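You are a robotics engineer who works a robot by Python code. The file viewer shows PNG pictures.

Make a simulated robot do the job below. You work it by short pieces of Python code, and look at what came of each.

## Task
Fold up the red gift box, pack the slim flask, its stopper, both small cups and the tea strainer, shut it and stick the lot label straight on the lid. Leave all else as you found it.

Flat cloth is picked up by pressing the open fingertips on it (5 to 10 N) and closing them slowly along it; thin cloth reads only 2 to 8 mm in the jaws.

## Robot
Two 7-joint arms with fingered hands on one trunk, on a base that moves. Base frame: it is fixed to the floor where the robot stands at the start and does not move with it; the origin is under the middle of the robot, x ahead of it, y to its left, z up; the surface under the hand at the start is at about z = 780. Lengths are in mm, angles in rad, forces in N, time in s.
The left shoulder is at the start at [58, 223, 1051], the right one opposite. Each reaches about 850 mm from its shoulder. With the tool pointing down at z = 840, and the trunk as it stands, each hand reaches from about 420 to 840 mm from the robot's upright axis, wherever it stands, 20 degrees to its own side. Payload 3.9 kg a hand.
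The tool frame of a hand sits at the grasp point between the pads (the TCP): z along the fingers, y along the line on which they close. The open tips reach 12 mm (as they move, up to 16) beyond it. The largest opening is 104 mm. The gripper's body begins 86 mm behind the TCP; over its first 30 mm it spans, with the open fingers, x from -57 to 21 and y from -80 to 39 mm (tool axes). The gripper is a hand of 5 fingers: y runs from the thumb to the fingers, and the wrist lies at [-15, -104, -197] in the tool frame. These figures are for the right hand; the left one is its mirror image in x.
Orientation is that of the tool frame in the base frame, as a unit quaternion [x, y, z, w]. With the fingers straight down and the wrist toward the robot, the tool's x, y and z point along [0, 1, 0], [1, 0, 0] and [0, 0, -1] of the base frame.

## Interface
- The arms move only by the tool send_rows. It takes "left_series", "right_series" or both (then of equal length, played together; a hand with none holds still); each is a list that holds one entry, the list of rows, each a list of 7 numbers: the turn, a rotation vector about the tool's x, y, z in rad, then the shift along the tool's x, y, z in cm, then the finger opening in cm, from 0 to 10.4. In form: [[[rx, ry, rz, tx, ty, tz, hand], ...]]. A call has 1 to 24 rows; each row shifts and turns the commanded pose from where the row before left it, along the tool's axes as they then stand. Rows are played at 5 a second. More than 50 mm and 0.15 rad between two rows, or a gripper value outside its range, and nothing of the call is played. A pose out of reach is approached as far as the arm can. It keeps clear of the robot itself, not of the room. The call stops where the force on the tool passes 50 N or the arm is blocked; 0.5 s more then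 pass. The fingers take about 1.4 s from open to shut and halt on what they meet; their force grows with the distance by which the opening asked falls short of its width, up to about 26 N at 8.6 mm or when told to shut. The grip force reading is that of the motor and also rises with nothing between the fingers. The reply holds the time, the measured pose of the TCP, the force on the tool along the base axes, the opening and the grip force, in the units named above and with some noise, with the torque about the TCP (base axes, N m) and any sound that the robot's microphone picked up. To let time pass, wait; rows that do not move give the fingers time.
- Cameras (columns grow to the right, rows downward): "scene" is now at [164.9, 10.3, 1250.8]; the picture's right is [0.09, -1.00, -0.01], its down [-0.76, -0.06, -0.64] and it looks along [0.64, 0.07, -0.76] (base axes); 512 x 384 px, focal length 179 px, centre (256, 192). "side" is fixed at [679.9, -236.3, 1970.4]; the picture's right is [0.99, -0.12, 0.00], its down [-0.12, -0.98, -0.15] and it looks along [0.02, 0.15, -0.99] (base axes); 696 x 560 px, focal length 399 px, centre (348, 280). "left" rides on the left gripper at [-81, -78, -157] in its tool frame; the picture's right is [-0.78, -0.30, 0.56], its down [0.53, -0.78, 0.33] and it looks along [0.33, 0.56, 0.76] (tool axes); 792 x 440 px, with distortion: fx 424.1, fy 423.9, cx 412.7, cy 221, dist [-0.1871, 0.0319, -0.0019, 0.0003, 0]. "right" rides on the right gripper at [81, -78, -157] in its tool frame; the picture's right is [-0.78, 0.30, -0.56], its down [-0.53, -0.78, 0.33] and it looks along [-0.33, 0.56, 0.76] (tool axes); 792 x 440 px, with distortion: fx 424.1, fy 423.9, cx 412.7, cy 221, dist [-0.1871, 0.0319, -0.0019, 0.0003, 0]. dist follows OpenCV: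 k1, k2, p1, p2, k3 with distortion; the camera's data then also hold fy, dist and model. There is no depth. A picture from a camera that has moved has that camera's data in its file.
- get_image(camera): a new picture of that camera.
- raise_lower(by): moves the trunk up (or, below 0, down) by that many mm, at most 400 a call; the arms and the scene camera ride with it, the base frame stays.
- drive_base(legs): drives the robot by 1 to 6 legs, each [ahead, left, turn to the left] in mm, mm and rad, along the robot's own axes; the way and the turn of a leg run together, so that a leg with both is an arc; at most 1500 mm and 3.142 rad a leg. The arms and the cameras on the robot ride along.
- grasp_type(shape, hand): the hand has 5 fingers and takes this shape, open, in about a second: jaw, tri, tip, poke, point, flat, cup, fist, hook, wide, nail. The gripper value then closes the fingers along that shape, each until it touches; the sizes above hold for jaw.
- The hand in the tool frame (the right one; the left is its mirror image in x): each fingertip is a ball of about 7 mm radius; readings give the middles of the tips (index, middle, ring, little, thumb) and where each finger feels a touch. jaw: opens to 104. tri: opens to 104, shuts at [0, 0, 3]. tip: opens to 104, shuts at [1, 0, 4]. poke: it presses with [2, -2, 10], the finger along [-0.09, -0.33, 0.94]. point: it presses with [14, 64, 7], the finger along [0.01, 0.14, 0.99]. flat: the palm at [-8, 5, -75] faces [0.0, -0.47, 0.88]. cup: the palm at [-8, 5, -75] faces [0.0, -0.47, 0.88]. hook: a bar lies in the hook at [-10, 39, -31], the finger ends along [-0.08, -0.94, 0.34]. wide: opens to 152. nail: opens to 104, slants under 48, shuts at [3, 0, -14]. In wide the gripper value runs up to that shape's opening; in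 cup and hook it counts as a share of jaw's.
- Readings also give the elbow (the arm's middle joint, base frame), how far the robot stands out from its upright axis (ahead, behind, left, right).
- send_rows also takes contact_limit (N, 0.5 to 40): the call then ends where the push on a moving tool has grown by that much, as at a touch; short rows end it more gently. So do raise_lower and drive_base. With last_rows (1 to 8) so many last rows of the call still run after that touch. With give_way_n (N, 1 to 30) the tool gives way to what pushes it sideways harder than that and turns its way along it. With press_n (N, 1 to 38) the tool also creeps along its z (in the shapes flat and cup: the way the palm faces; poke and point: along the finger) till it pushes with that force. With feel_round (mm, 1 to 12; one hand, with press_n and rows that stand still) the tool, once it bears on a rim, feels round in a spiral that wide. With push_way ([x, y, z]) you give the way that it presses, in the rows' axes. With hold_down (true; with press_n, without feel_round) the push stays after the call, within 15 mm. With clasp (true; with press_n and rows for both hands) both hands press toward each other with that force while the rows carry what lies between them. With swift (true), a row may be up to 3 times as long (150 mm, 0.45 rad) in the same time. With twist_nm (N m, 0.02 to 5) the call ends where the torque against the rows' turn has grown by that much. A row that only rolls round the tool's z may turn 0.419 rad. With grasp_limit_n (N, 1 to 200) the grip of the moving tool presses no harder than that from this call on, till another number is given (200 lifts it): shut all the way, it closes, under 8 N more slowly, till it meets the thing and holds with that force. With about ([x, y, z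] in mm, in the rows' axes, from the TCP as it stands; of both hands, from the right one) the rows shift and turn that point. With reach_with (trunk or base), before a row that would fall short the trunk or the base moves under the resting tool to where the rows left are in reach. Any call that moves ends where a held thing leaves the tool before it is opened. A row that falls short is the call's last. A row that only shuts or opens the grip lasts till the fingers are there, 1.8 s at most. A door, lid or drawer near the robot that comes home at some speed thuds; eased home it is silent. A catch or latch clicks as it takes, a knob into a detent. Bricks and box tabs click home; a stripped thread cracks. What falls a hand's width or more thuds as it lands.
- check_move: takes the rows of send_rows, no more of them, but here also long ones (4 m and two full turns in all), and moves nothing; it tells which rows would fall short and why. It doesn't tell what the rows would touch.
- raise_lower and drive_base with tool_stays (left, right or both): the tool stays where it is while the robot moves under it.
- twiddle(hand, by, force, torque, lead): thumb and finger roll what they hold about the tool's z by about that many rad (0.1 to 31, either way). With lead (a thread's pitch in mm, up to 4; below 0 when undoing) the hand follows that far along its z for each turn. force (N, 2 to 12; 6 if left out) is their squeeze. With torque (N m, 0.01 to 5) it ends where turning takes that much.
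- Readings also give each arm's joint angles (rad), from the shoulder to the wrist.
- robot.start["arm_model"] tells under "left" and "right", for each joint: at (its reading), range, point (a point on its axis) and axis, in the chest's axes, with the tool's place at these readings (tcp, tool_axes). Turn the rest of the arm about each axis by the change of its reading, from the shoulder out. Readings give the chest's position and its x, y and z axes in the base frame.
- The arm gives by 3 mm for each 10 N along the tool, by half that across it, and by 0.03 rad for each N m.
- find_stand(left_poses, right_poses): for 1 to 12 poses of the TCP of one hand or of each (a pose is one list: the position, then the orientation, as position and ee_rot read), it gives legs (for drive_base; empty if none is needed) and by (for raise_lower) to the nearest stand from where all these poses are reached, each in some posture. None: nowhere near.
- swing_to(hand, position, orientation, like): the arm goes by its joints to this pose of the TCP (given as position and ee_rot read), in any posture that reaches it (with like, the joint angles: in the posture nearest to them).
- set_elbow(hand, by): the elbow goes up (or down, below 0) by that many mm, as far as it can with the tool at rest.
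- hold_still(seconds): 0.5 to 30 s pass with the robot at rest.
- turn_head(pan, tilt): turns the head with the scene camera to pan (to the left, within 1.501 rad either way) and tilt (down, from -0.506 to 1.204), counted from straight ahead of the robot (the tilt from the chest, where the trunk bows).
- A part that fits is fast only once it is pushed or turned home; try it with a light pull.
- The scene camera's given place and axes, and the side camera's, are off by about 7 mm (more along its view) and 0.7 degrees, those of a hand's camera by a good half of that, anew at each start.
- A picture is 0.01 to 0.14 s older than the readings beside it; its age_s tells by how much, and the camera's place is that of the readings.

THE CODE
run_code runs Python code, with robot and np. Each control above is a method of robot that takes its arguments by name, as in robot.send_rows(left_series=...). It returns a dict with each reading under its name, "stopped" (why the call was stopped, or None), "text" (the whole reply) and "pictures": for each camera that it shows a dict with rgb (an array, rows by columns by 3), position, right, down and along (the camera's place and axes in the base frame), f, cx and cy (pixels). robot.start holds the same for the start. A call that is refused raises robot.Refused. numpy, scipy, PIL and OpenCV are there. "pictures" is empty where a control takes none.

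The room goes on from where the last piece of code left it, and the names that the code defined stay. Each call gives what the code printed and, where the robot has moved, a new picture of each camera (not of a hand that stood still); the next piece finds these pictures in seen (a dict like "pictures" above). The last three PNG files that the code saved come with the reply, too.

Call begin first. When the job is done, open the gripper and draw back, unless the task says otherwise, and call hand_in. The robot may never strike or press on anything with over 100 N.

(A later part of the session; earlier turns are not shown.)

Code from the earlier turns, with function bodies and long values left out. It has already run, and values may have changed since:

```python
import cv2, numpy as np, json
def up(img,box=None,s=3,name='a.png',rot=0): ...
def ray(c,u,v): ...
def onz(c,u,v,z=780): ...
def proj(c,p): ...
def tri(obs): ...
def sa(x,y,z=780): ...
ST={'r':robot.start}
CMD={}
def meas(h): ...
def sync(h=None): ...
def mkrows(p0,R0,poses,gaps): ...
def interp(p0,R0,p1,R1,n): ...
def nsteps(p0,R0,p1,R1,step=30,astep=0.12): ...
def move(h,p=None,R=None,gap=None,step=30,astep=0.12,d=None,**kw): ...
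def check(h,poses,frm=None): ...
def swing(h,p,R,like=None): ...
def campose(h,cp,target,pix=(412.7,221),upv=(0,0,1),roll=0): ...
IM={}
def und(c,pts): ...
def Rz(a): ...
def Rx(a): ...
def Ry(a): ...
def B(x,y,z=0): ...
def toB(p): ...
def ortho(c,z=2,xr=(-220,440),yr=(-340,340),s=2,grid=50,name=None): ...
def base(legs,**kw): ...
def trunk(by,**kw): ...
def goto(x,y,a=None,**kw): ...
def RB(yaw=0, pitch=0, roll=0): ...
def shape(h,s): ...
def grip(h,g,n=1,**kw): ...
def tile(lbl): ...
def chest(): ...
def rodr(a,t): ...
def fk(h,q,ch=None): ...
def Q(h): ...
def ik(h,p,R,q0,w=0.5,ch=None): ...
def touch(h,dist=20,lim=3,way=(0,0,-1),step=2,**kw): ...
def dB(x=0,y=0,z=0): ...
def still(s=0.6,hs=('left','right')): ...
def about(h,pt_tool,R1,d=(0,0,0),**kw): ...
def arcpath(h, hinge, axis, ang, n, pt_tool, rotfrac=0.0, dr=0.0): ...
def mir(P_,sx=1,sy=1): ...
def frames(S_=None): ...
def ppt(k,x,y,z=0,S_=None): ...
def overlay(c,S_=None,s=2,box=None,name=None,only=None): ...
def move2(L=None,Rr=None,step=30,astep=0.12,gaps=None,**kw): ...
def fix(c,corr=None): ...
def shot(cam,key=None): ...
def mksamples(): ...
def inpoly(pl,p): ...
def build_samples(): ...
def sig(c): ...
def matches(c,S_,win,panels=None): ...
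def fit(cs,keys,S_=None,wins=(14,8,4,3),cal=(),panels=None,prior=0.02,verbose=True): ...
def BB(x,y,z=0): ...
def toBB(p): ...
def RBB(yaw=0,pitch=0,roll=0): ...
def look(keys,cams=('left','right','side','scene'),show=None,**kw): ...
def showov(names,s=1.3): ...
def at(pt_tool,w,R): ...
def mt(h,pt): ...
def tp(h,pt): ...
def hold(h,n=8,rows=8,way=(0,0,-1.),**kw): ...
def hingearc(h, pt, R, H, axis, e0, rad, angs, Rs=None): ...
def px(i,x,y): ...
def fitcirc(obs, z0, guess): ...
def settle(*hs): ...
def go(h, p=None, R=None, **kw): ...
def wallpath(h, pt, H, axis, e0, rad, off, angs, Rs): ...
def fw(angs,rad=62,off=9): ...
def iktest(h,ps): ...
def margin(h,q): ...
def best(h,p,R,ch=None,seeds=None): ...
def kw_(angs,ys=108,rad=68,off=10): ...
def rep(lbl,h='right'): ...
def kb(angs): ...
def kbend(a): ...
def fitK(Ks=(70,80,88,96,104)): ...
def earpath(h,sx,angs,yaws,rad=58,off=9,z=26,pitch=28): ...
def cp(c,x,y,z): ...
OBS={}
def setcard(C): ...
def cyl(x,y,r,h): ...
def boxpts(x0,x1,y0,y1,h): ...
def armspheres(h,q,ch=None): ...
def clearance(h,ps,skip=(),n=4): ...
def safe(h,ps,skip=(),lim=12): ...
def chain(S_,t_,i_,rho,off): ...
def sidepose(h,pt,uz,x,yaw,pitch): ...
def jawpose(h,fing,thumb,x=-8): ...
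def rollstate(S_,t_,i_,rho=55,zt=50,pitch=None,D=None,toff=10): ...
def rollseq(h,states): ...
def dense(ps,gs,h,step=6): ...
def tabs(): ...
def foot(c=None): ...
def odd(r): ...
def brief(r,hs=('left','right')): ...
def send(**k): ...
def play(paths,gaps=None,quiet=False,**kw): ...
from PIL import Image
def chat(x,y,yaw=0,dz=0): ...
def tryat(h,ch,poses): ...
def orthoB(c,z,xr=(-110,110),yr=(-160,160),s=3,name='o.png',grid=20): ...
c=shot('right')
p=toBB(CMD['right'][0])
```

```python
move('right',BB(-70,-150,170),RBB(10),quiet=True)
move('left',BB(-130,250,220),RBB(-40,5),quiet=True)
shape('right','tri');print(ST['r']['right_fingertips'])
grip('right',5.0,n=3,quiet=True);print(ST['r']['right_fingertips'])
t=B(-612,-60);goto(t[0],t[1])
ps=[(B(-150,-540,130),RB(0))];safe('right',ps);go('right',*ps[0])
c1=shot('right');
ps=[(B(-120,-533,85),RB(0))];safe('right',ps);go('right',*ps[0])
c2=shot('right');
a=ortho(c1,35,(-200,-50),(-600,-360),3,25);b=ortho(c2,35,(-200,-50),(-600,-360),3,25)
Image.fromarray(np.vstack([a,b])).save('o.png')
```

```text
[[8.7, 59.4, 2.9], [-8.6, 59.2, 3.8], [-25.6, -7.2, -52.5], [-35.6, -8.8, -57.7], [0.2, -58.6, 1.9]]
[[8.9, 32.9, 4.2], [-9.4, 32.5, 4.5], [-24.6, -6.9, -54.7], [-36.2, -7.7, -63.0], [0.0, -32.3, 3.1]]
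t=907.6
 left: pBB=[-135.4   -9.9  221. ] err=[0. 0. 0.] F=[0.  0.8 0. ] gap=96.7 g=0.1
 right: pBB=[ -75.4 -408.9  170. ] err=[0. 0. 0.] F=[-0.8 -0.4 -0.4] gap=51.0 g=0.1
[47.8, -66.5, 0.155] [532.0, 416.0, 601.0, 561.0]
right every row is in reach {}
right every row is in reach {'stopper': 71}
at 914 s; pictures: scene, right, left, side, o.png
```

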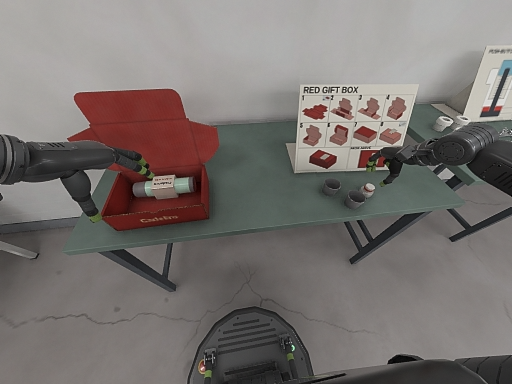

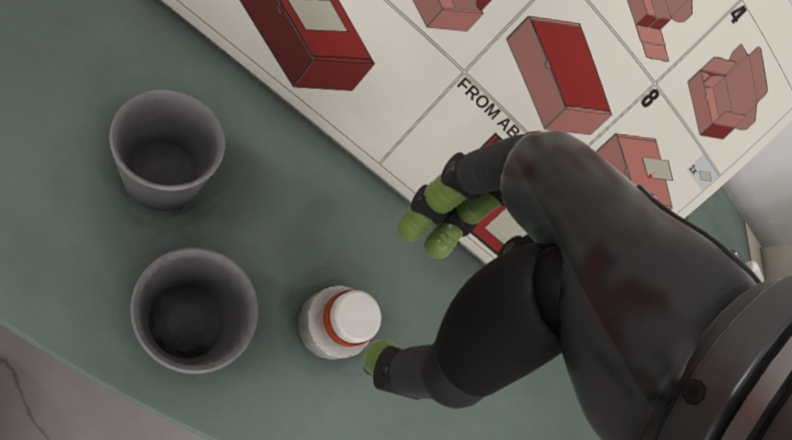

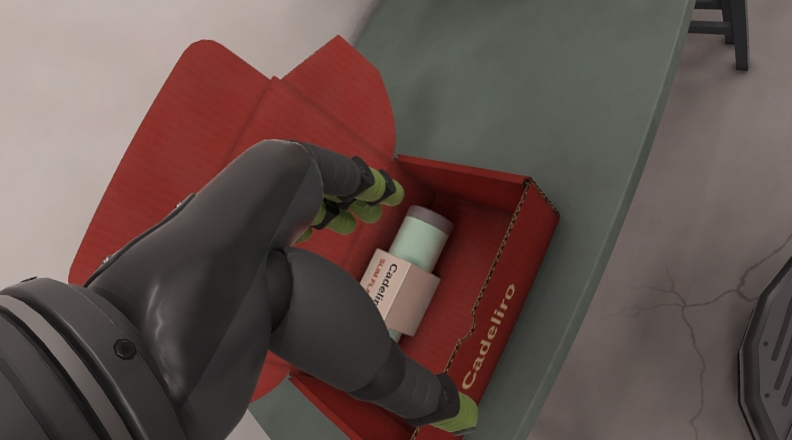

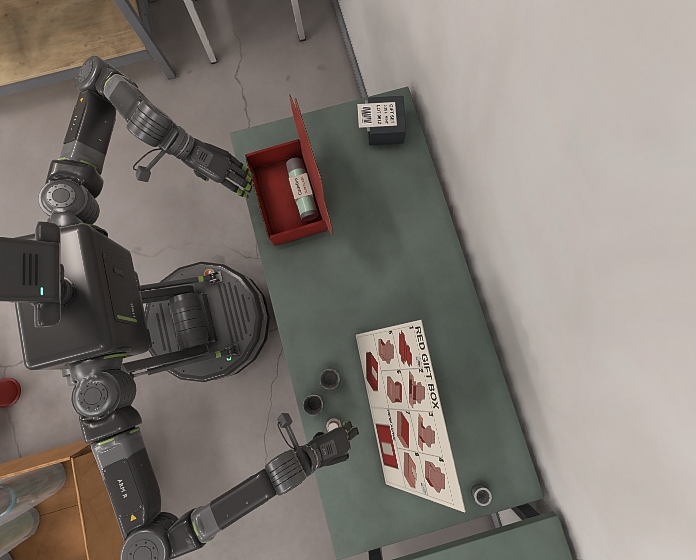

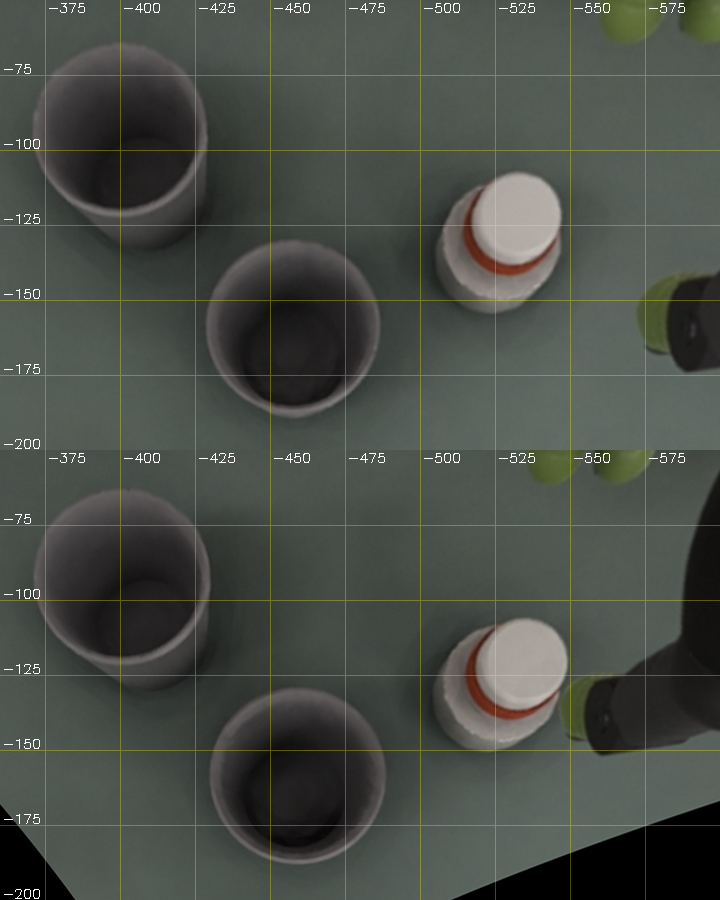

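```python
def o2(c,x,y,z): return (c,*proj(c,B(x,y,z)[None])[0])
f1=IM['f1']
for nm,obs in {'stop':[o2(c1,-122.5,-532.3,35),o2(c2,-120.7,-534.7,35),o2(f1,-131.5,-535.5,54)],
               'cupA':[o2(c1,-159.5,-457.7,35),o2(c2,-158.5,-459.3,35),o2(f1,-166.5,-463,54)],
               'cupB':[o2(c1,-93.3,-400.3,35),o2(c2,-92,-400.8,35),o2(f1,-104,-409,54)]}.items():
    p,e=tri(obs);print(nm,toB(p).round(1),e)
up(IM['f1']['rgb'],(130,125,240,235),7,'a.png')
```

```text
Traceback (most recent call last):
  File "code106", line 3, in <module>
    for nm,obs in {'stop':[o2(c1,-122.5,-532.3,35),o2(c2,-120.7,-534.7,35),o2(f1,-131.5,-535.5,54)],
                           ~~^^^^^^^^^^^^^^^^^^^^^
  File "code106", line 1, in o2
    def o2(c,x,y,z): return (c,*proj(c,B(x,y,z)[None])[0])
                            ^^^^^^^^^^^^^^^^^^^^^^^^^^^^^^
TypeError: Value after * must be an iterable, not numpy.float64
at 914 s; pictures: none, as the robot has not moved
```

```python
def o2(c,x,y,z): return (c,*np.ravel(proj(c,B(x,y,z))))
f1=IM['f1']
for nm,obs in {'stop':[o2(c1,-122.5,-532.3,35),o2(c2,-120.7,-534.7,35),o2(f1,-131.5,-535.5,54)],
               'cupA':[o2(c1,-159.5,-457.7,35),o2(c2,-158.5,-459.3,35),o2(f1,-166.5,-463,54)],
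               'cupB':[o2(c1,-93.3,-400.3,35),o2(c2,-92,-400.8,35),o2(f1,-104,-409,54)]}.items():
    p,e=tri(obs);print(nm,toB(p).round(1),e)
up(IM['f1']['rgb'],(130,125,240,235),7,'a.png')
```

```text
stop [-122.7 -532.7   37.2] [1.1, 1.4, 0.5]
cupA [-161.3 -458.2   42.5] [0.5, 1.6, 1.1]
cupB [ -97.8 -402.8   44.3] [0.6, 1.0, 0.4]
at 914 s; pictures: a.png
```

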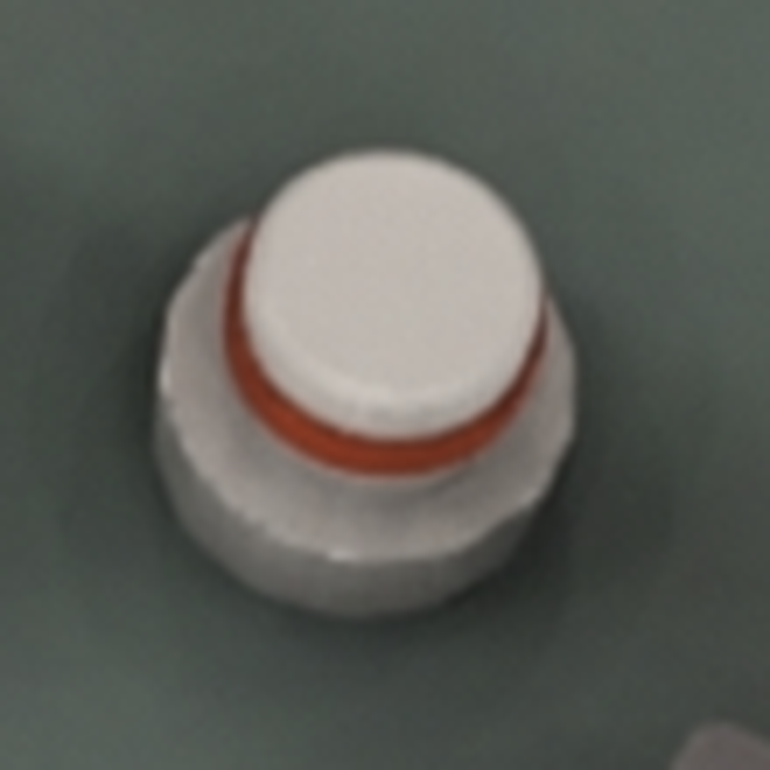

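```python
go('right',B(-123,-533,65),RB(0),gap=5.8,step=10)
r=move('right',B(-123,-533,31),step=5,contact_limit=3)
grip('right',0,n=4,grasp_limit_n=8)
move('right',d=(0,0,30),step=6);rep('lifted')
print(ST['r']['right_fingertips'])
```

```text
t=919.2
 right: pBB=[ -57.2 -690.8   31.9] err=[1.4 0.4 0.9] F=[-0.6 -0.7  0. ] gap=56.2 g=0.1
t=921.8
 right: pBB=[ -57.4 -691.    32.1] err=[1.2 0.3 1.1] F=[0.2 0.2 0.6] gap=23.8 g=8.5
  | right_touch: [[7.1, 10.5, 4.3], [-7.8, 12.5, 3.1], -, -, [-1.8, -17.3, 3.0]]
t=923.2
 right: pBB=[ -57. -690.   61.] err=[1.6 1.3 0. ] F=[-0.5  0.2 -0.8] gap=24.1 g=8.0
  | right_touch: [[6.4, 11.6, 3.2], [-6.8, 13.5, 2.9], -, -, [-1.1, -17.4, 2.8]]
lifted R [-0.1 -0.1 -0.1] L [0.2 0.2 0.2] [[7.8, 10.3, 3.3], [-7.0, 13.3, 2.8], None, None, [-1.5, -16.4, 3.1]]
[[9.1, 15.8, 4.2], [-9.0, 17.0, 2.9], [-25.1, -3.8, -65.3], [-36.5, -5.2, -71.0], [-0.2, -21.7, 2.6]]
at 924 s; pictures: scene, right, side
```

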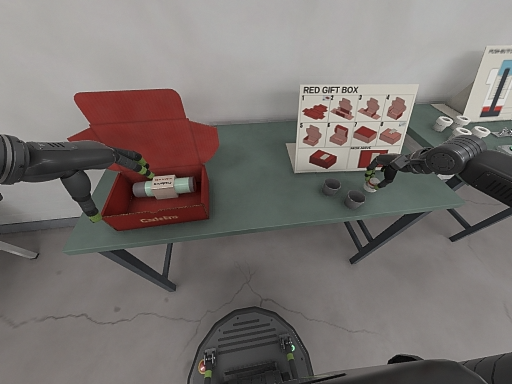

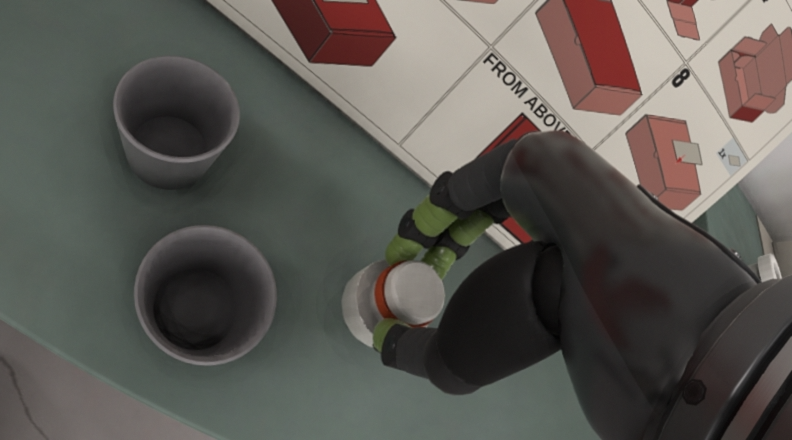

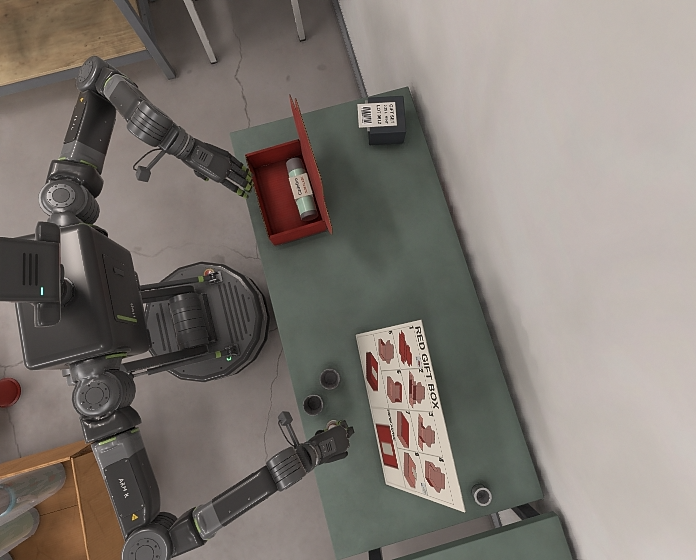

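```python
del OBS['stopper']
def tobox(yaw):
    p=toB(CMD['right'][0])
    ps=[(B(p[0]-10,p[1],130),CMD['right'][1]),(B(-150,-330,160),RB(yaw*0.4))]
    safe('right',ps,skip=('cupA','cupB'))
    move('right',*ps[0],step=12,quiet=True);move('right',*ps[1],step=25,quiet=True)
    t=B(-612,200);goto(t[0],t[1])
    move('left',BB(-100,230,190),RBB(-50,5),quiet=True)
tobox(70)
ps=[(BB(-44,-40,150),RBB(60)),(BB(-43,29,130),RBB(70)),(BB(-43,29,35),RBB(70))];safe('right',ps)
move('right',*ps[0],step=20,quiet=True);go('right',*ps[1],step=15)
look(['x','y','a']);brief(ST['r'],['right'])
```

```text
right every row is in reach {}
t=933.2
 left: pBB=[-131.4  243.3  220.3] err=[0. 0. 0.] F=[ 0.5 -0.2  0.7] gap=96.7 g=0.1
 right: pBB=[ -75.9 -231.6  159.2] err=[0. 0. 0.] F=[-0.3  0.1  0.4] gap=21.8 g=8.2
  | right_touch: [[7.1, 10.7, 4.4], [-7.5, 13.3, 4.1], -, -, [-0.8, -17.6, 1.9]]
[9.1, 184.7, 0.156] [517.0, 415.0, 602.0, 603.0]
right every row is in reach {}
fit {'x': -81.0, 'y': 159.8, 'a': 1.8} med 0.68 {'base': 89, 'F': 109, 'lid': 28, 'T': 82, 'dL': 67, 'eFR': 42, 'SR': 70, 'eFL': 34, 'SL': 67, 'tL': 49, 'K': 15, 'eKL': 18, 'eKR': 19, 'tR': 23, 'iR': 11, 'dR': 19, 'iL': 2} {}
t=940.2
 right: pBB=[-43.   28.8 129.1] err=[-1.1 -0.2 -0.9] F=[-0.3 -0.2 -0.3] gap=21.6 g=7.9
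  | right_touch: [[7.5, 12.3, 4.6], [-7.6, 13.4, 4.3], -, -, [-1.0, -17.4, 2.6]]
at 940 s; pictures: scene, right, left, side
```

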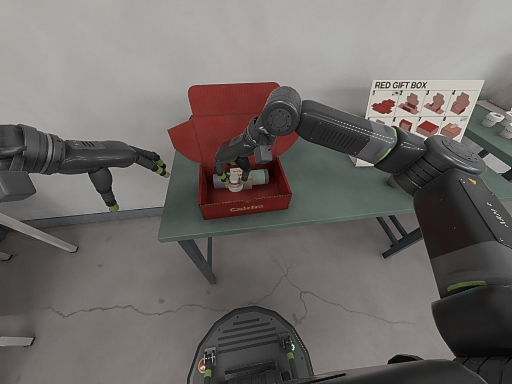

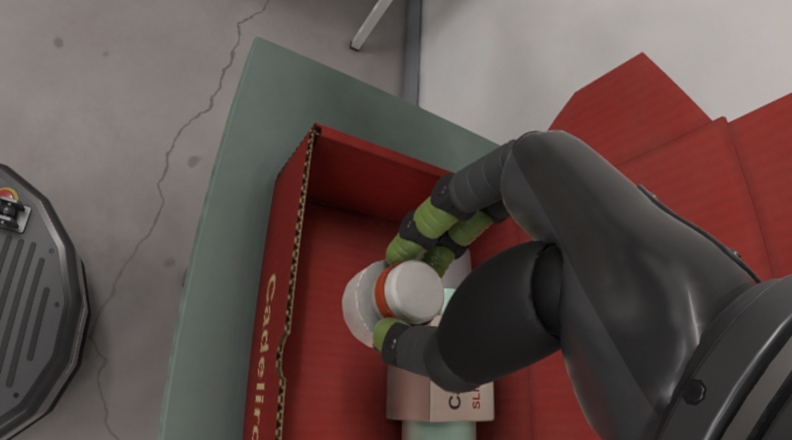

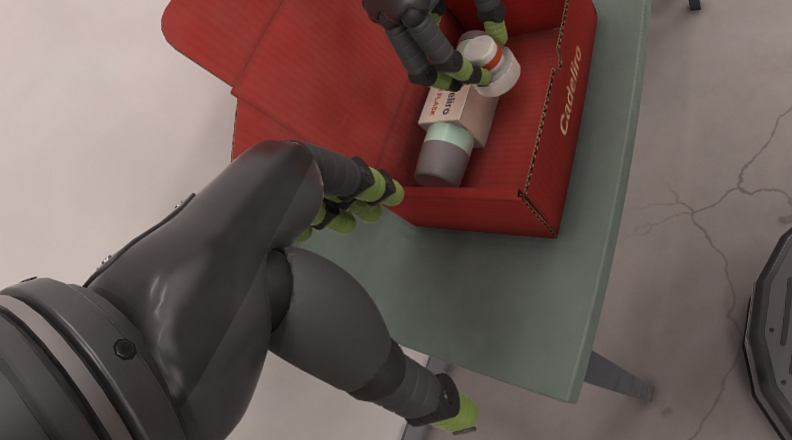

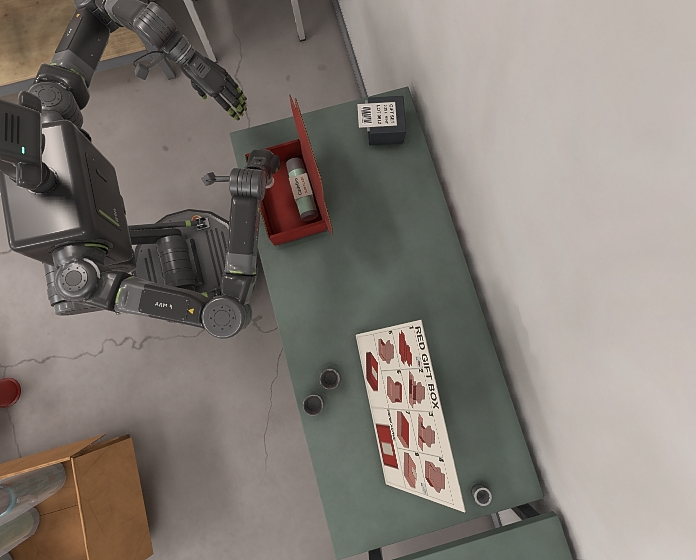

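```python
def setdown(x,y,z,yaw,gopen,top=130):
    go('right',BB(x,y,top-20),RBB(yaw),step=10)
    r=move('right',BB(x,y,z+7),step=6,contact_limit=3)
    if r['stopped']: return False
    r=touch('right',11,2.5,step=1.2)
    if not r['stopped']: print('no touch');return False
    print('z at touch',toBB(CMD['right'][0]).round(1))
    g0=ST['r']['right_finger_gap']/10
    play({'right':[CMD['right']]*4},{'right':list(np.linspace(g0,gopen,4))})
    move('right',d=(0,0,50),step=7,contact_limit=4)
    return True
if setdown(-41,29,35.2,75,4.2):
    move('right',BB(-25,-25,150),RBB(10),step=12,quiet=True);settle();look(['x','y','a']);orthoB(IM['right'],41);
```

```text
t=947.4
 right: pBB=[-42.1  28.2  41.5] err=[-1.1 -0.9 -0.7] F=[-0.7  0.  -0.6] gap=24.1 g=5.0
  | right_touch: [[7.2, 10.7, 3.6], [-6.3, 13.1, 4.3], -, -, [-1.4, -17.0, 3.3]]
t=949.9
 right: pBB=[-41.6  28.6  34. ] err=[0. 0. 0.] F=[-0.5 -0.2  0.6] gap=24.3 g=6.7
  | right_touch: [[6.9, 11.1, 3.8], [-6.9, 11.9, 3.9], -, -, [-0.2, -16.4, 2.6]]
  | stopped in row 10 (right hand): the force on the tool changed by as much as was asked; the commanded pose now lies on the row's line, as far along as 
z at touch [-41.6  28.6  34. ]
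t=952.0
 right: pBB=[-42.   28.6  34.3] err=[-0.4 -0.   0.3] F=[ 0.6 -0.8  0.3] gap=41.8 g=0.1
t=954.4
 right: pBB=[-42.1  29.7  83.2] err=[-0.5  1.1 -0.8] F=[ 0.   0.3 -0.9] gap=41.7 g=0.1
fit {'x': -80.2, 'y': 160.0, 'a': 1.4} med 0.7 {'base': 97, 'F': 132, 'lid': 31, 'T': 82, 'dL': 50, 'eFR': 40, 'SR': 71, 'eFL': 41, 'SL': 93, 'tL': 66, 'tR': 27, 'dR': 14, 'K': 17, 'eKL': 18, 'iL': 5, 'eKR': 20, 'iR': 12} {}
at 958 s; pictures: scene, right, side, o.png
```

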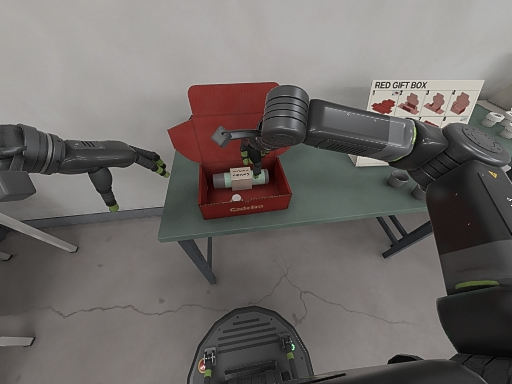

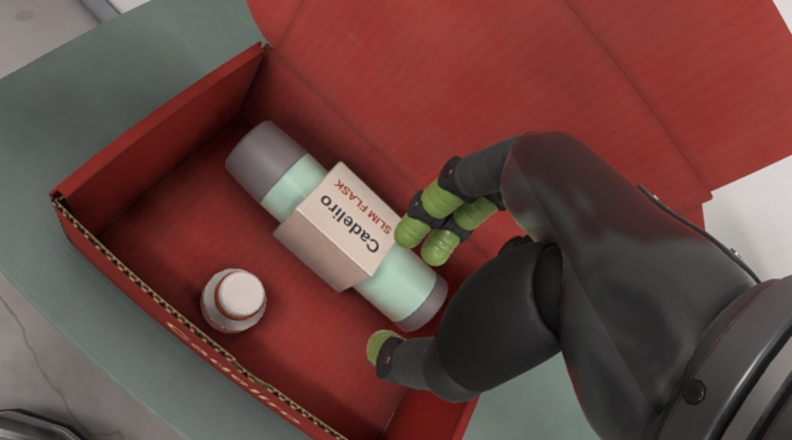

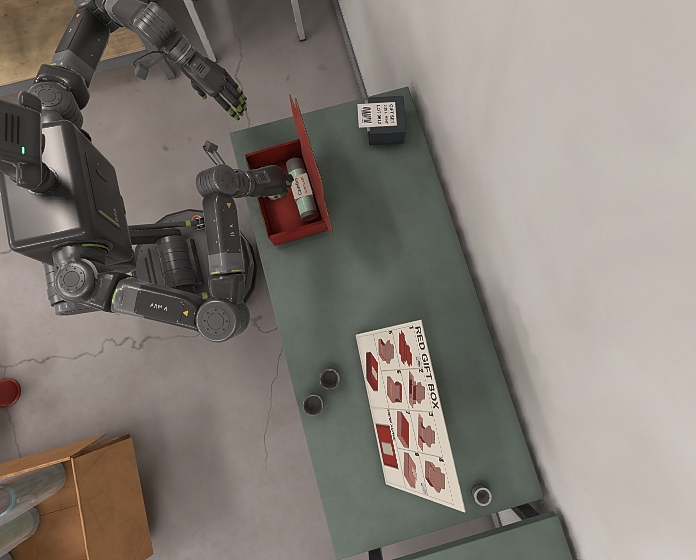

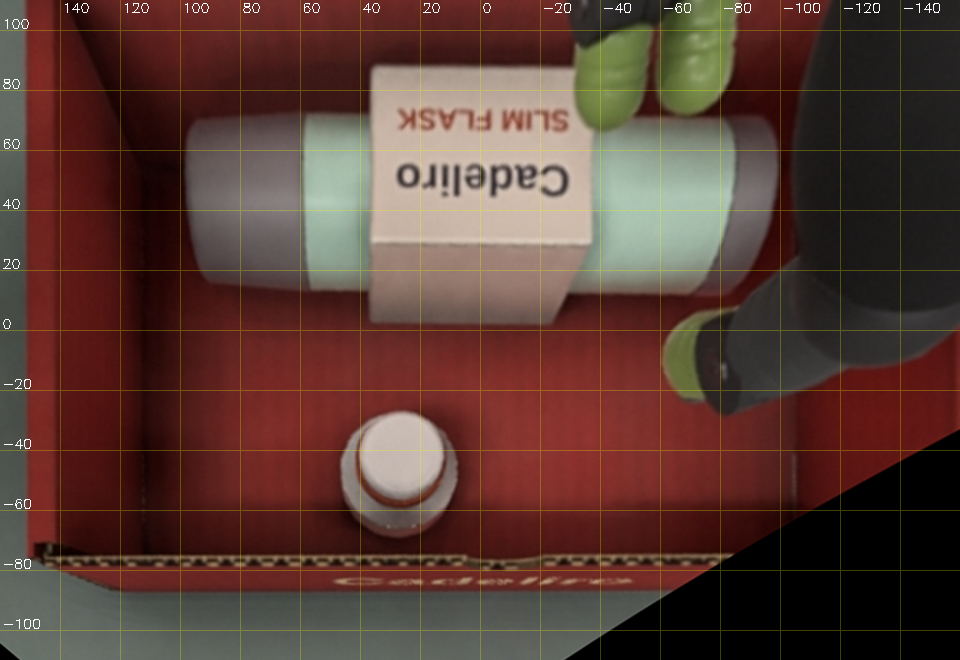

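```python
def topick():
    move('right',BB(-70,-150,170),RBB(10),quiet=True)
    move('left',BB(-130,250,220),RBB(-40,5),quiet=True)
    t=B(-612,-60);goto(t[0],t[1])
def pickcup(x,y,nm,z=36):
    ps=[(B(x-10,y,130),RB(0)),(B(x,y,75),RB(0)),(B(x,y,z),RB(0))];safe('right',ps,skip=(nm,),lim=8)
    move('right',*ps[0],gap=7.8,quiet=True);go('right',*ps[1],step=10)
    r=move('right',*ps[2],step=5,contact_limit=3)
    if r['stopped']: return False
    grip('right',0,n=4,grasp_limit_n=8)
    move('right',d=(0,0,30),step=6);del OBS[nm];print(ST['r']['right_fingertips']);return True
topick()
pickcup(-97.5,-402.5,'cupB')
```

```text
t=964.4
 left: pBB=[-136.4   -9.2  218.3] err=[0. 0. 0.] F=[-0.2 -0.7  0.2] gap=96.7 g=0.1
 right: pBB=[ -75.8 -409.1  170. ] err=[0. 0. 0.] F=[-0.1  0.1  0.5] gap=41.7 g=0.0
[48.4, -72.7, 0.155] [530.0, 418.0, 604.0, 560.0]
right every row is in reach {'card': 71, 'cupA': 44}
t=971.5
 right: pBB=[ -32.5 -562.1   36. ] err=[-1.7 -0.2  0. ] F=[ 0.2  0.2 -0.9] gap=77.3 g=0.0
t=974.0
 right: pBB=[ -32.6 -562.1   36.2] err=[-1.8 -0.2  0.2] F=[ 0.1 -0.4  0.2] gap=44.4 g=7.9
  | right_touch: [[8.1, 23.6, 2.8], [-8.4, 23.7, 4.4], -, -, [-1.1, -27.2, 1.8]]
t=975.5
 right: pBB=[ -32.2 -562.2   66.3] err=[-1.5 -0.3  0.3] F=[0.1 0.3 0. ] gap=44.5 g=8.0
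  | right_touch: [[8.1, 24.4, 3.4], [-8.0, 23.8, 4.6], -, -, [-0.9, -27.2, 1.5]]
[[8.7, 29.0, 4.4], [-8.8, 29.0, 4.0], [-24.3, -6.1, -65.1], [-36.6, -5.4, -70.2], [0.2, -31.9, 3.1]]
at 976 s; pictures: scene, right, left, side
```

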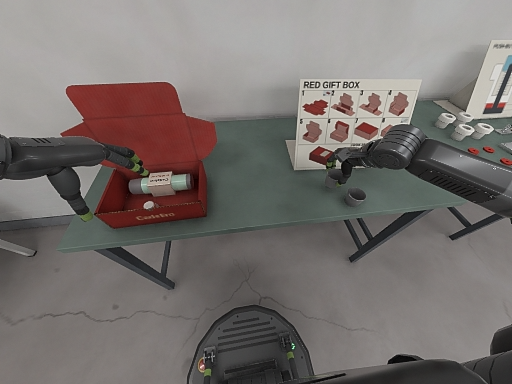

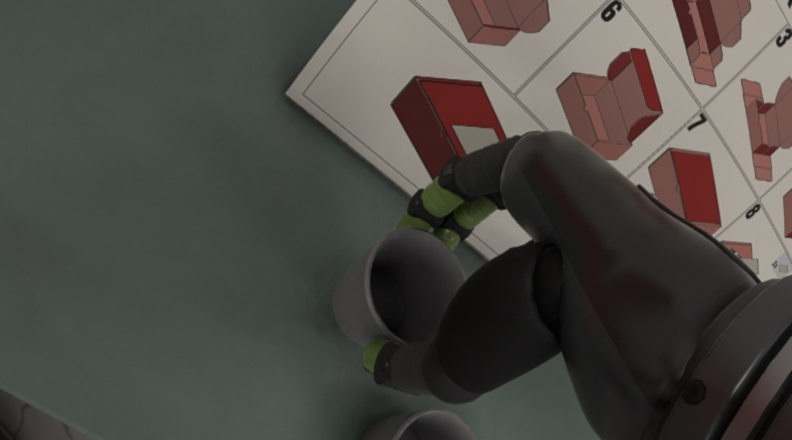

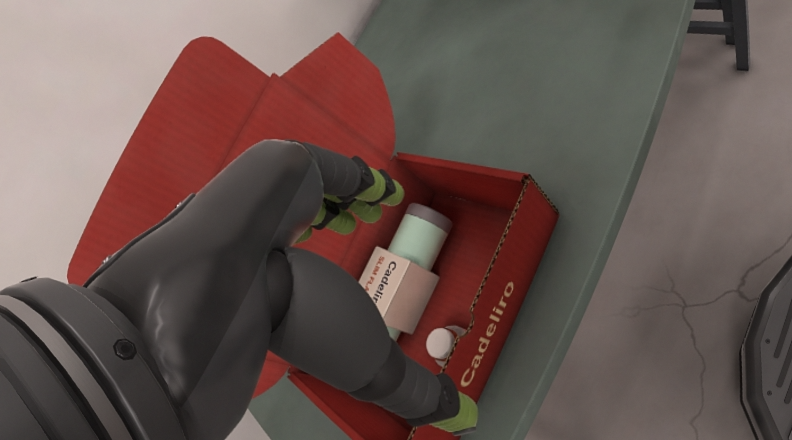

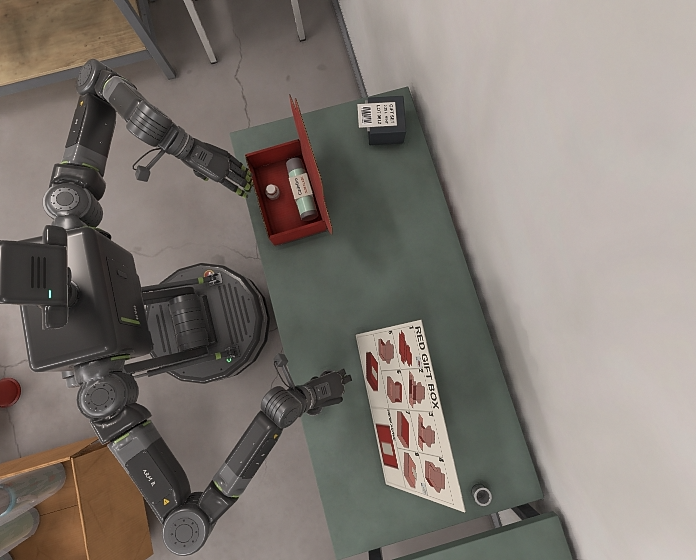

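```python
def tobox(yaw,Lp=None):
    p=toB(CMD['right'][0])
    ps=[(B(p[0]-10,p[1],130),CMD['right'][1]),(B(-150,-330,160),RB(yaw*0.4))]
    safe('right',ps,skip=('cupA','cupB'))
    move('right',*ps[0],step=12,quiet=True);move('right',*ps[1],step=25,quiet=True)
    t=B(-612,200);goto(t[0],t[1])
    move('left',*(Lp or (BB(-100,230,190),RBB(-50,5))),quiet=True)
tobox(20,(BB(-50,320,170),RBB(-70,5)))
ps=[(BB(-30,-40,150),RBB(20)),(BB(-21,80,135),RBB(20)),(BB(-21,80,39),RBB(20))];safe('right',ps)
move('right',*ps[0],step=20,quiet=True);go('right',*ps[1],step=15)
look(['x','y','a']);brief(ST['r'],['right'])
r=move('right',BB(-21,80,75),step=6,contact_limit=3)
```

```text
right every row is in reach {}
t=983.1
 left: pBB=[-130.4  255.6  218.2] err=[0. 0. 0.] F=[ 0.5 -0.5 -1.2] gap=96.7 g=0.1
 right: pBB=[ -76.5 -223.8  160.8] err=[0. 0. 0.] F=[-1.2  0.3 -0.2] gap=45.0 g=7.9
  | right_touch: [[7.4, 24.5, 2.4], [-8.2, 24.1, 3.4], -, -, [-0.1, -27.1, 2.3]]
[6.7, 181.0, 0.154] [525.0, 418.0, 605.0, 597.0]
right every row is in reach {}
fit {'x': -80.8, 'y': 161.3, 'a': 1.5} med 0.68 {'base': 90, 'F': 117, 'K': 17, 'lid': 26, 'T': 79, 'eKL': 21, 'dL': 57, 'SL': 63, 'tL': 51, 'iL': 25, 'eFR': 32, 'eKR': 14, 'SR': 68, 'tR': 23, 'iR': 5, 'dR': 7, 'eFL': 21} {}
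t=991.6
 right: pBB=[-18.4  77.1 134.9] err=[ 2.  -1.6 -0.1] F=[-0.3 -0.2 -0.4] gap=44.5 g=7.5
  | right_touch: [[8.6, 23.8, 4.4], [-8.1, 24.4, 3.8], -, -, [-1.2, -26.7, 2.1]]
t=996.0
 right: pBB=[-19.6  79.3  73.9] err=[ 1.4 -0.7 -1.1] F=[-0.3  0.7 -0.3] gap=44.5 g=7.9
  | right_touch: [[7.5, 23.7, 2.8], [-7.7, 24.2, 3.7], -, -, [-1.4, -26.4, 2.9]]
at 996 s; pictures: scene, right, left, side
```

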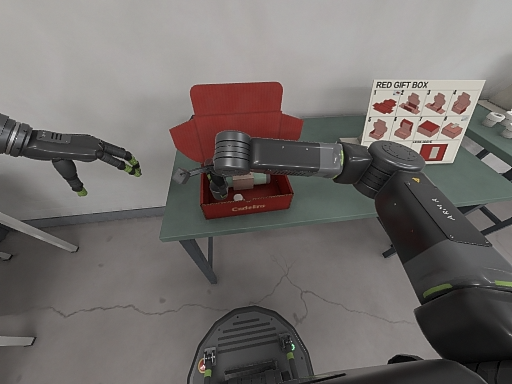

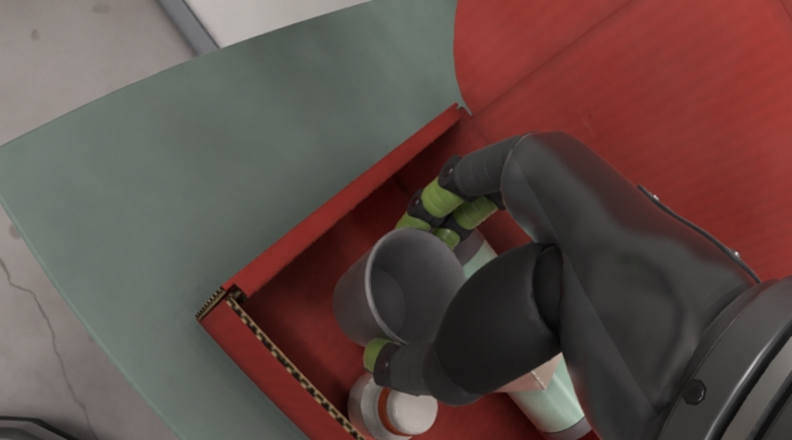

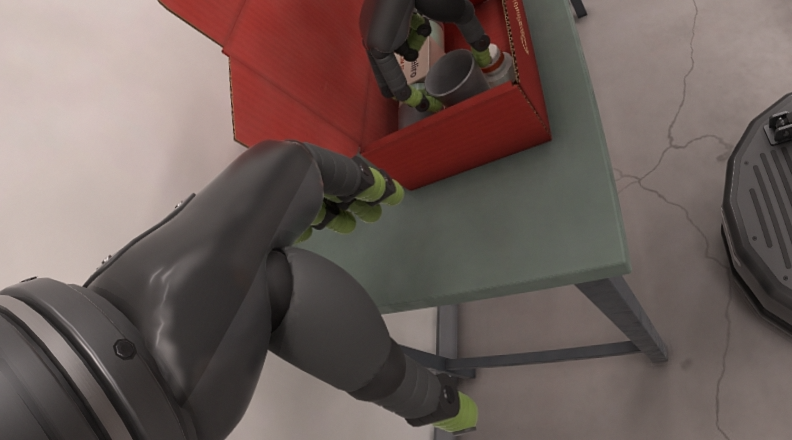

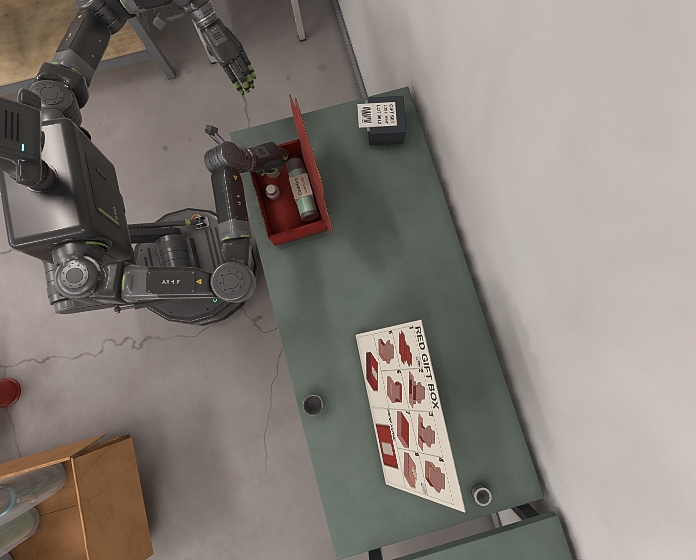

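```python
if setdown(-23,79,39.3,20,5.7,top=95):
    move('right',BB(-25,-25,150),RBB(10),step=12,quiet=True);settle();look(['x','y','a']);orthoB(IM['right'],47);
```

```text
t=1001.2
 right: pBB=[-22.3  78.9  47.6] err=[ 0.7 -0.   1.3] F=[-0.3  0.1  0.6] gap=44.5 g=8.2
  | right_touch: [[8.2, 24.6, 2.5], [-7.9, 23.6, 4.1], -, -, [-1.5, -27.1, 1.8]]
t=1004.0
 right: pBB=[-23.3  79.6  37.8] err=[0. 0. 0.] F=[ 0.5 -0.2  1.8] gap=44.5 g=7.5
  | right_touch: [[8.2, 23.7, 2.9], [-7.4, 23.7, 3.4], -, -, [-0.7, -27.5, 2.4]]
  | stopped in row 10 (right hand): the force on the tool changed by as much as was asked; the commanded pose now lies on the row's line, as far along as 
z at touch [-23.3  79.6  37.8]
t=1005.9
 right: pBB=[-23.5  79.8  37.6] err=[-0.2  0.1 -0.2] F=[-1.2  0.1  0. ] gap=57.9 g=0.2
  | right_touch: [-, [-11.5, 55.6, -5.0], -, -, -]
t=1008.3
 right: pBB=[-23.1  79.3  87.8] err=[ 0.3 -0.3  0. ] F=[ 0.4 -0.9  0.6] gap=56.9 g=0.1
fit {'x': -81.0, 'y': 160.2, 'a': 1.5} med 0.72 {'F': 128, 'K': 21, 'lid': 29, 'T': 77, 'eKL': 20, 'SL': 93, 'dL': 55, 'base': 99, 'eFL': 39, 'tL': 67, 'tR': 26, 'dR': 17, 'iL': 18, 'eFR': 37, 'eKR': 19, 'SR': 67, 'iR': 13} {}
at 1012 s; pictures: scene, right, side, o.png
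```

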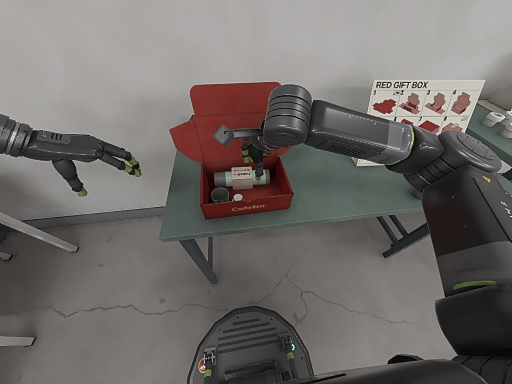

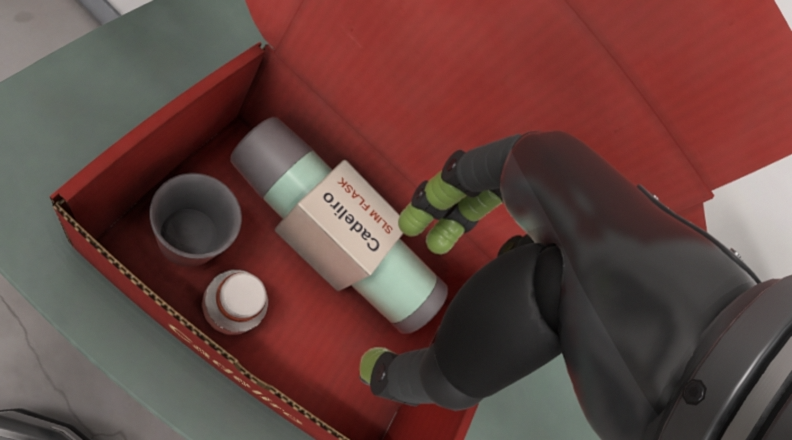

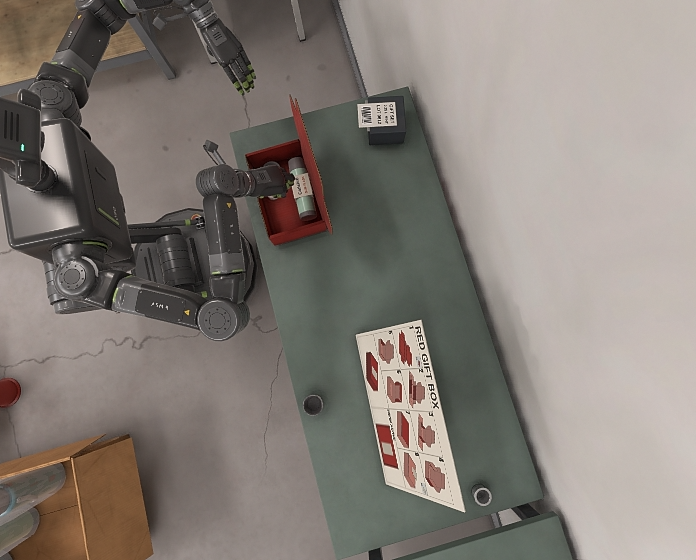

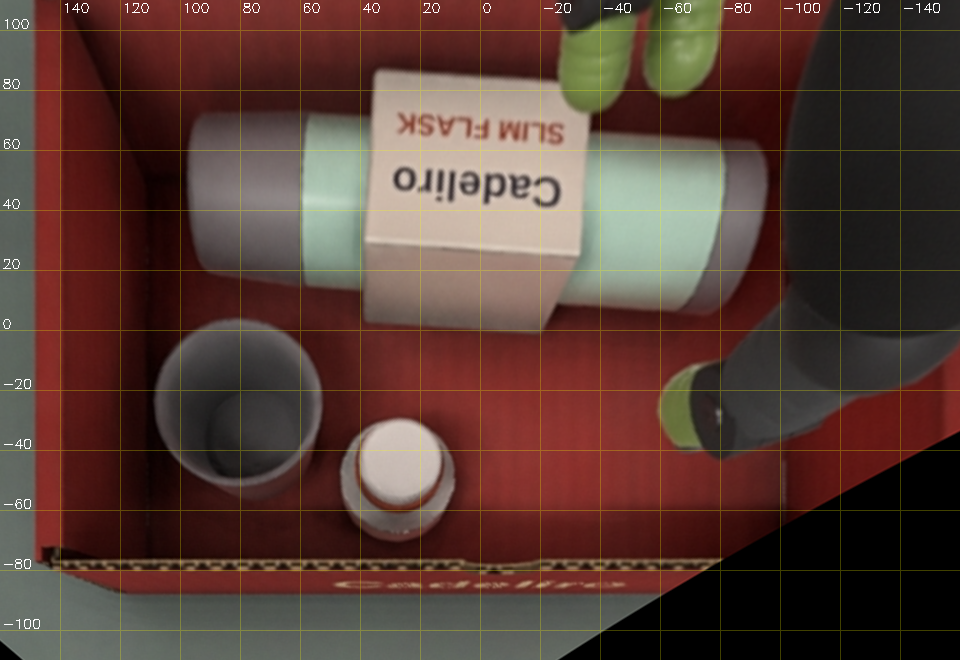

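```python
topick()
ok=pickcup(-161,-458.5,'cupA',z=37)
```

```text
t=1020.0
 left: pBB=[-135.8   -5.1  221.2] err=[0. 0. 0.] F=[-0.5 -0.  -0.3] gap=96.7 g=0.0
 right: pBB=[ -73.4 -403.6  169.3] err=[0. 0. 0.] F=[-0.1  0.3  0. ] gap=56.9 g=0.0
[52.1, -65.4, 0.156] [535.0, 418.0, 601.0, 562.0]
right every row is in reach {}
t=1027.2
 right: pBB=[ -95.9 -616.8   36.2] err=[ 0.2 -0.4 -0.8] F=[ 0.4  0.1 -0.4] gap=77.7 g=0.0
t=1029.6
 right: pBB=[ -95.7 -617.3   36.2] err=[ 0.5 -0.9 -0.8] F=[0.4 0.4 0. ] gap=46.1 g=7.9
  | right_touch: [[6.9, 25.1, 2.6], [-7.7, 23.7, 2.9], -, -, [-0.2, -27.3, 1.5]]
t=1031.0
 right: pBB=[ -95.3 -616.9   66. ] err=[ 0.8 -0.5 -1. ] F=[ 0.2 -0.5  0. ] gap=45.1 g=7.9
  | right_touch: [[8.0, 24.9, 4.2], [-7.8, 24.1, 3.6], -, -, [0.2, -26.8, 2.7]]
[[8.5, 29.5, 3.9], [-8.9, 28.8, 4.5], [-24.7, -4.6, -64.8], [-37.1, -5.1, -71.2], [0.6, -32.2, 2.4]]
at 1031 s; pictures: scene, right, left, side
```

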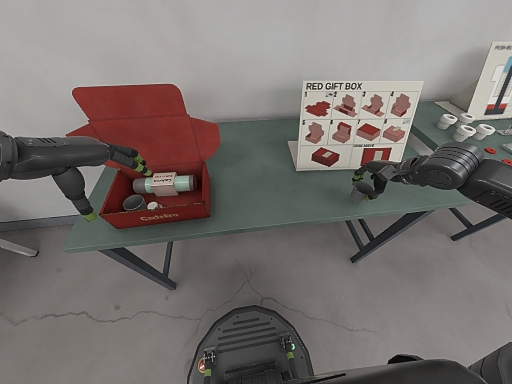

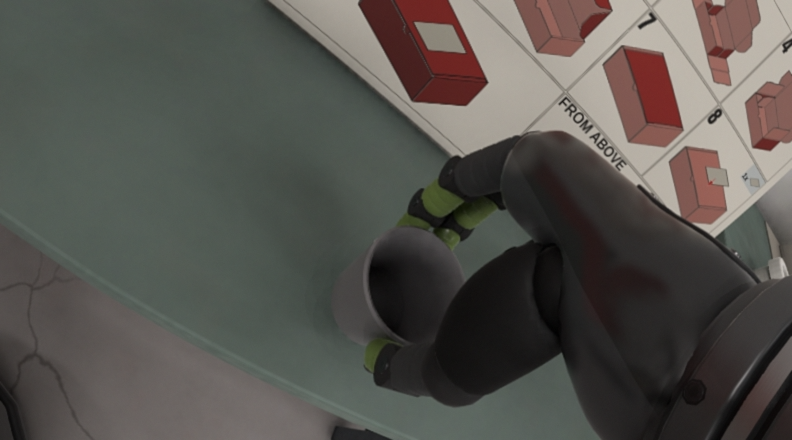

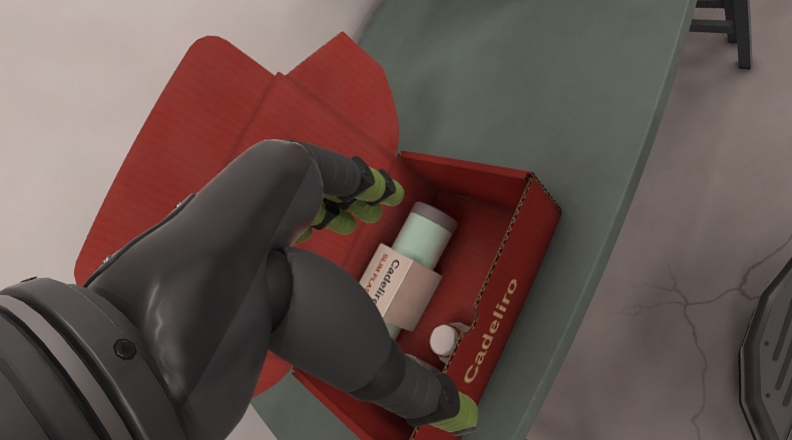

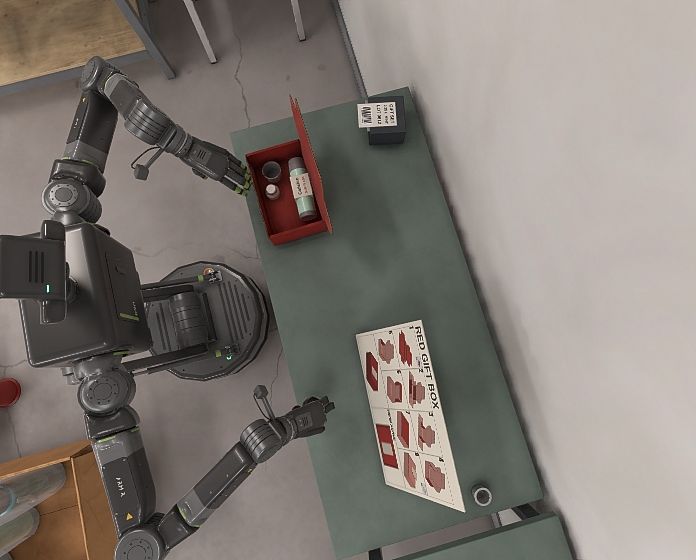

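```python
tobox(25,(BB(-100,230,190),RBB(-50,5)))
ps=[(BB(-26,-80,135),RBB(22)),(BB(-26,-80,39),RBB(22))];safe('right',ps)
go('right',*ps[0],step=15)
look(['x','y','a']);brief(ST['r'],['right'])
r=move('right',BB(-26,-80,65),step=6,contact_limit=3)
```

```text
right every row is in reach {}
t=1039.7
 left: pBB=[-134.   249.4  221. ] err=[0. 0. 0.] F=[ 0.1 -0.2  0.4] gap=96.7 g=0.1
 right: pBB=[ -82.2 -233.8  159.3] err=[0. 0. 0.] F=[ 0.4 -0.4 -0.5] gap=45.1 g=8.3
  | right_touch: [[7.8, 24.2, 3.3], [-6.8, 24.0, 2.9], -, -, [0.9, -26.6, 3.1]]
[6.6, 184.6, 0.146] [525.0, 418.0, 601.0, 603.0]
right every row is in reach {}
fit {'x': -79.8, 'y': 159.7, 'a': 1.5} med 0.68 {'F': 147, 'lid': 38, 'T': 89, 'eKL': 20, 'SL': 80, 'dL': 49, 'eFR': 43, 'SR': 56, 'base': 104, 'eFL': 42, 'tL': 52, 'tR': 15, 'dR': 20, 'K': 19, 'iL': 2, 'eKR': 10, 'iR': 6} {}
t=1045.2
 right: pBB=[-26.8 -78.9 134.2] err=[ 0.3  0.7 -0.8] F=[ 0.5  0.7 -0.1] gap=44.7 g=7.9
  | right_touch: [[7.3, 24.2, 4.2], [-6.7, 24.3, 3.4], -, -, [0.0, -26.9, 2.2]]
t=1050.0
 right: pBB=[-25.1 -79.6  64.4] err=[ 0.8  0.5 -0.6] F=[ 0.1 -0.  -0.9] gap=45.6 g=7.7
  | right_touch: [[7.9, 24.4, 2.3], [-6.8, 24.7, 2.9], -, -, [0.7, -26.8, 2.1]]
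at 1050 s; pictures: scene, right, left, side
```

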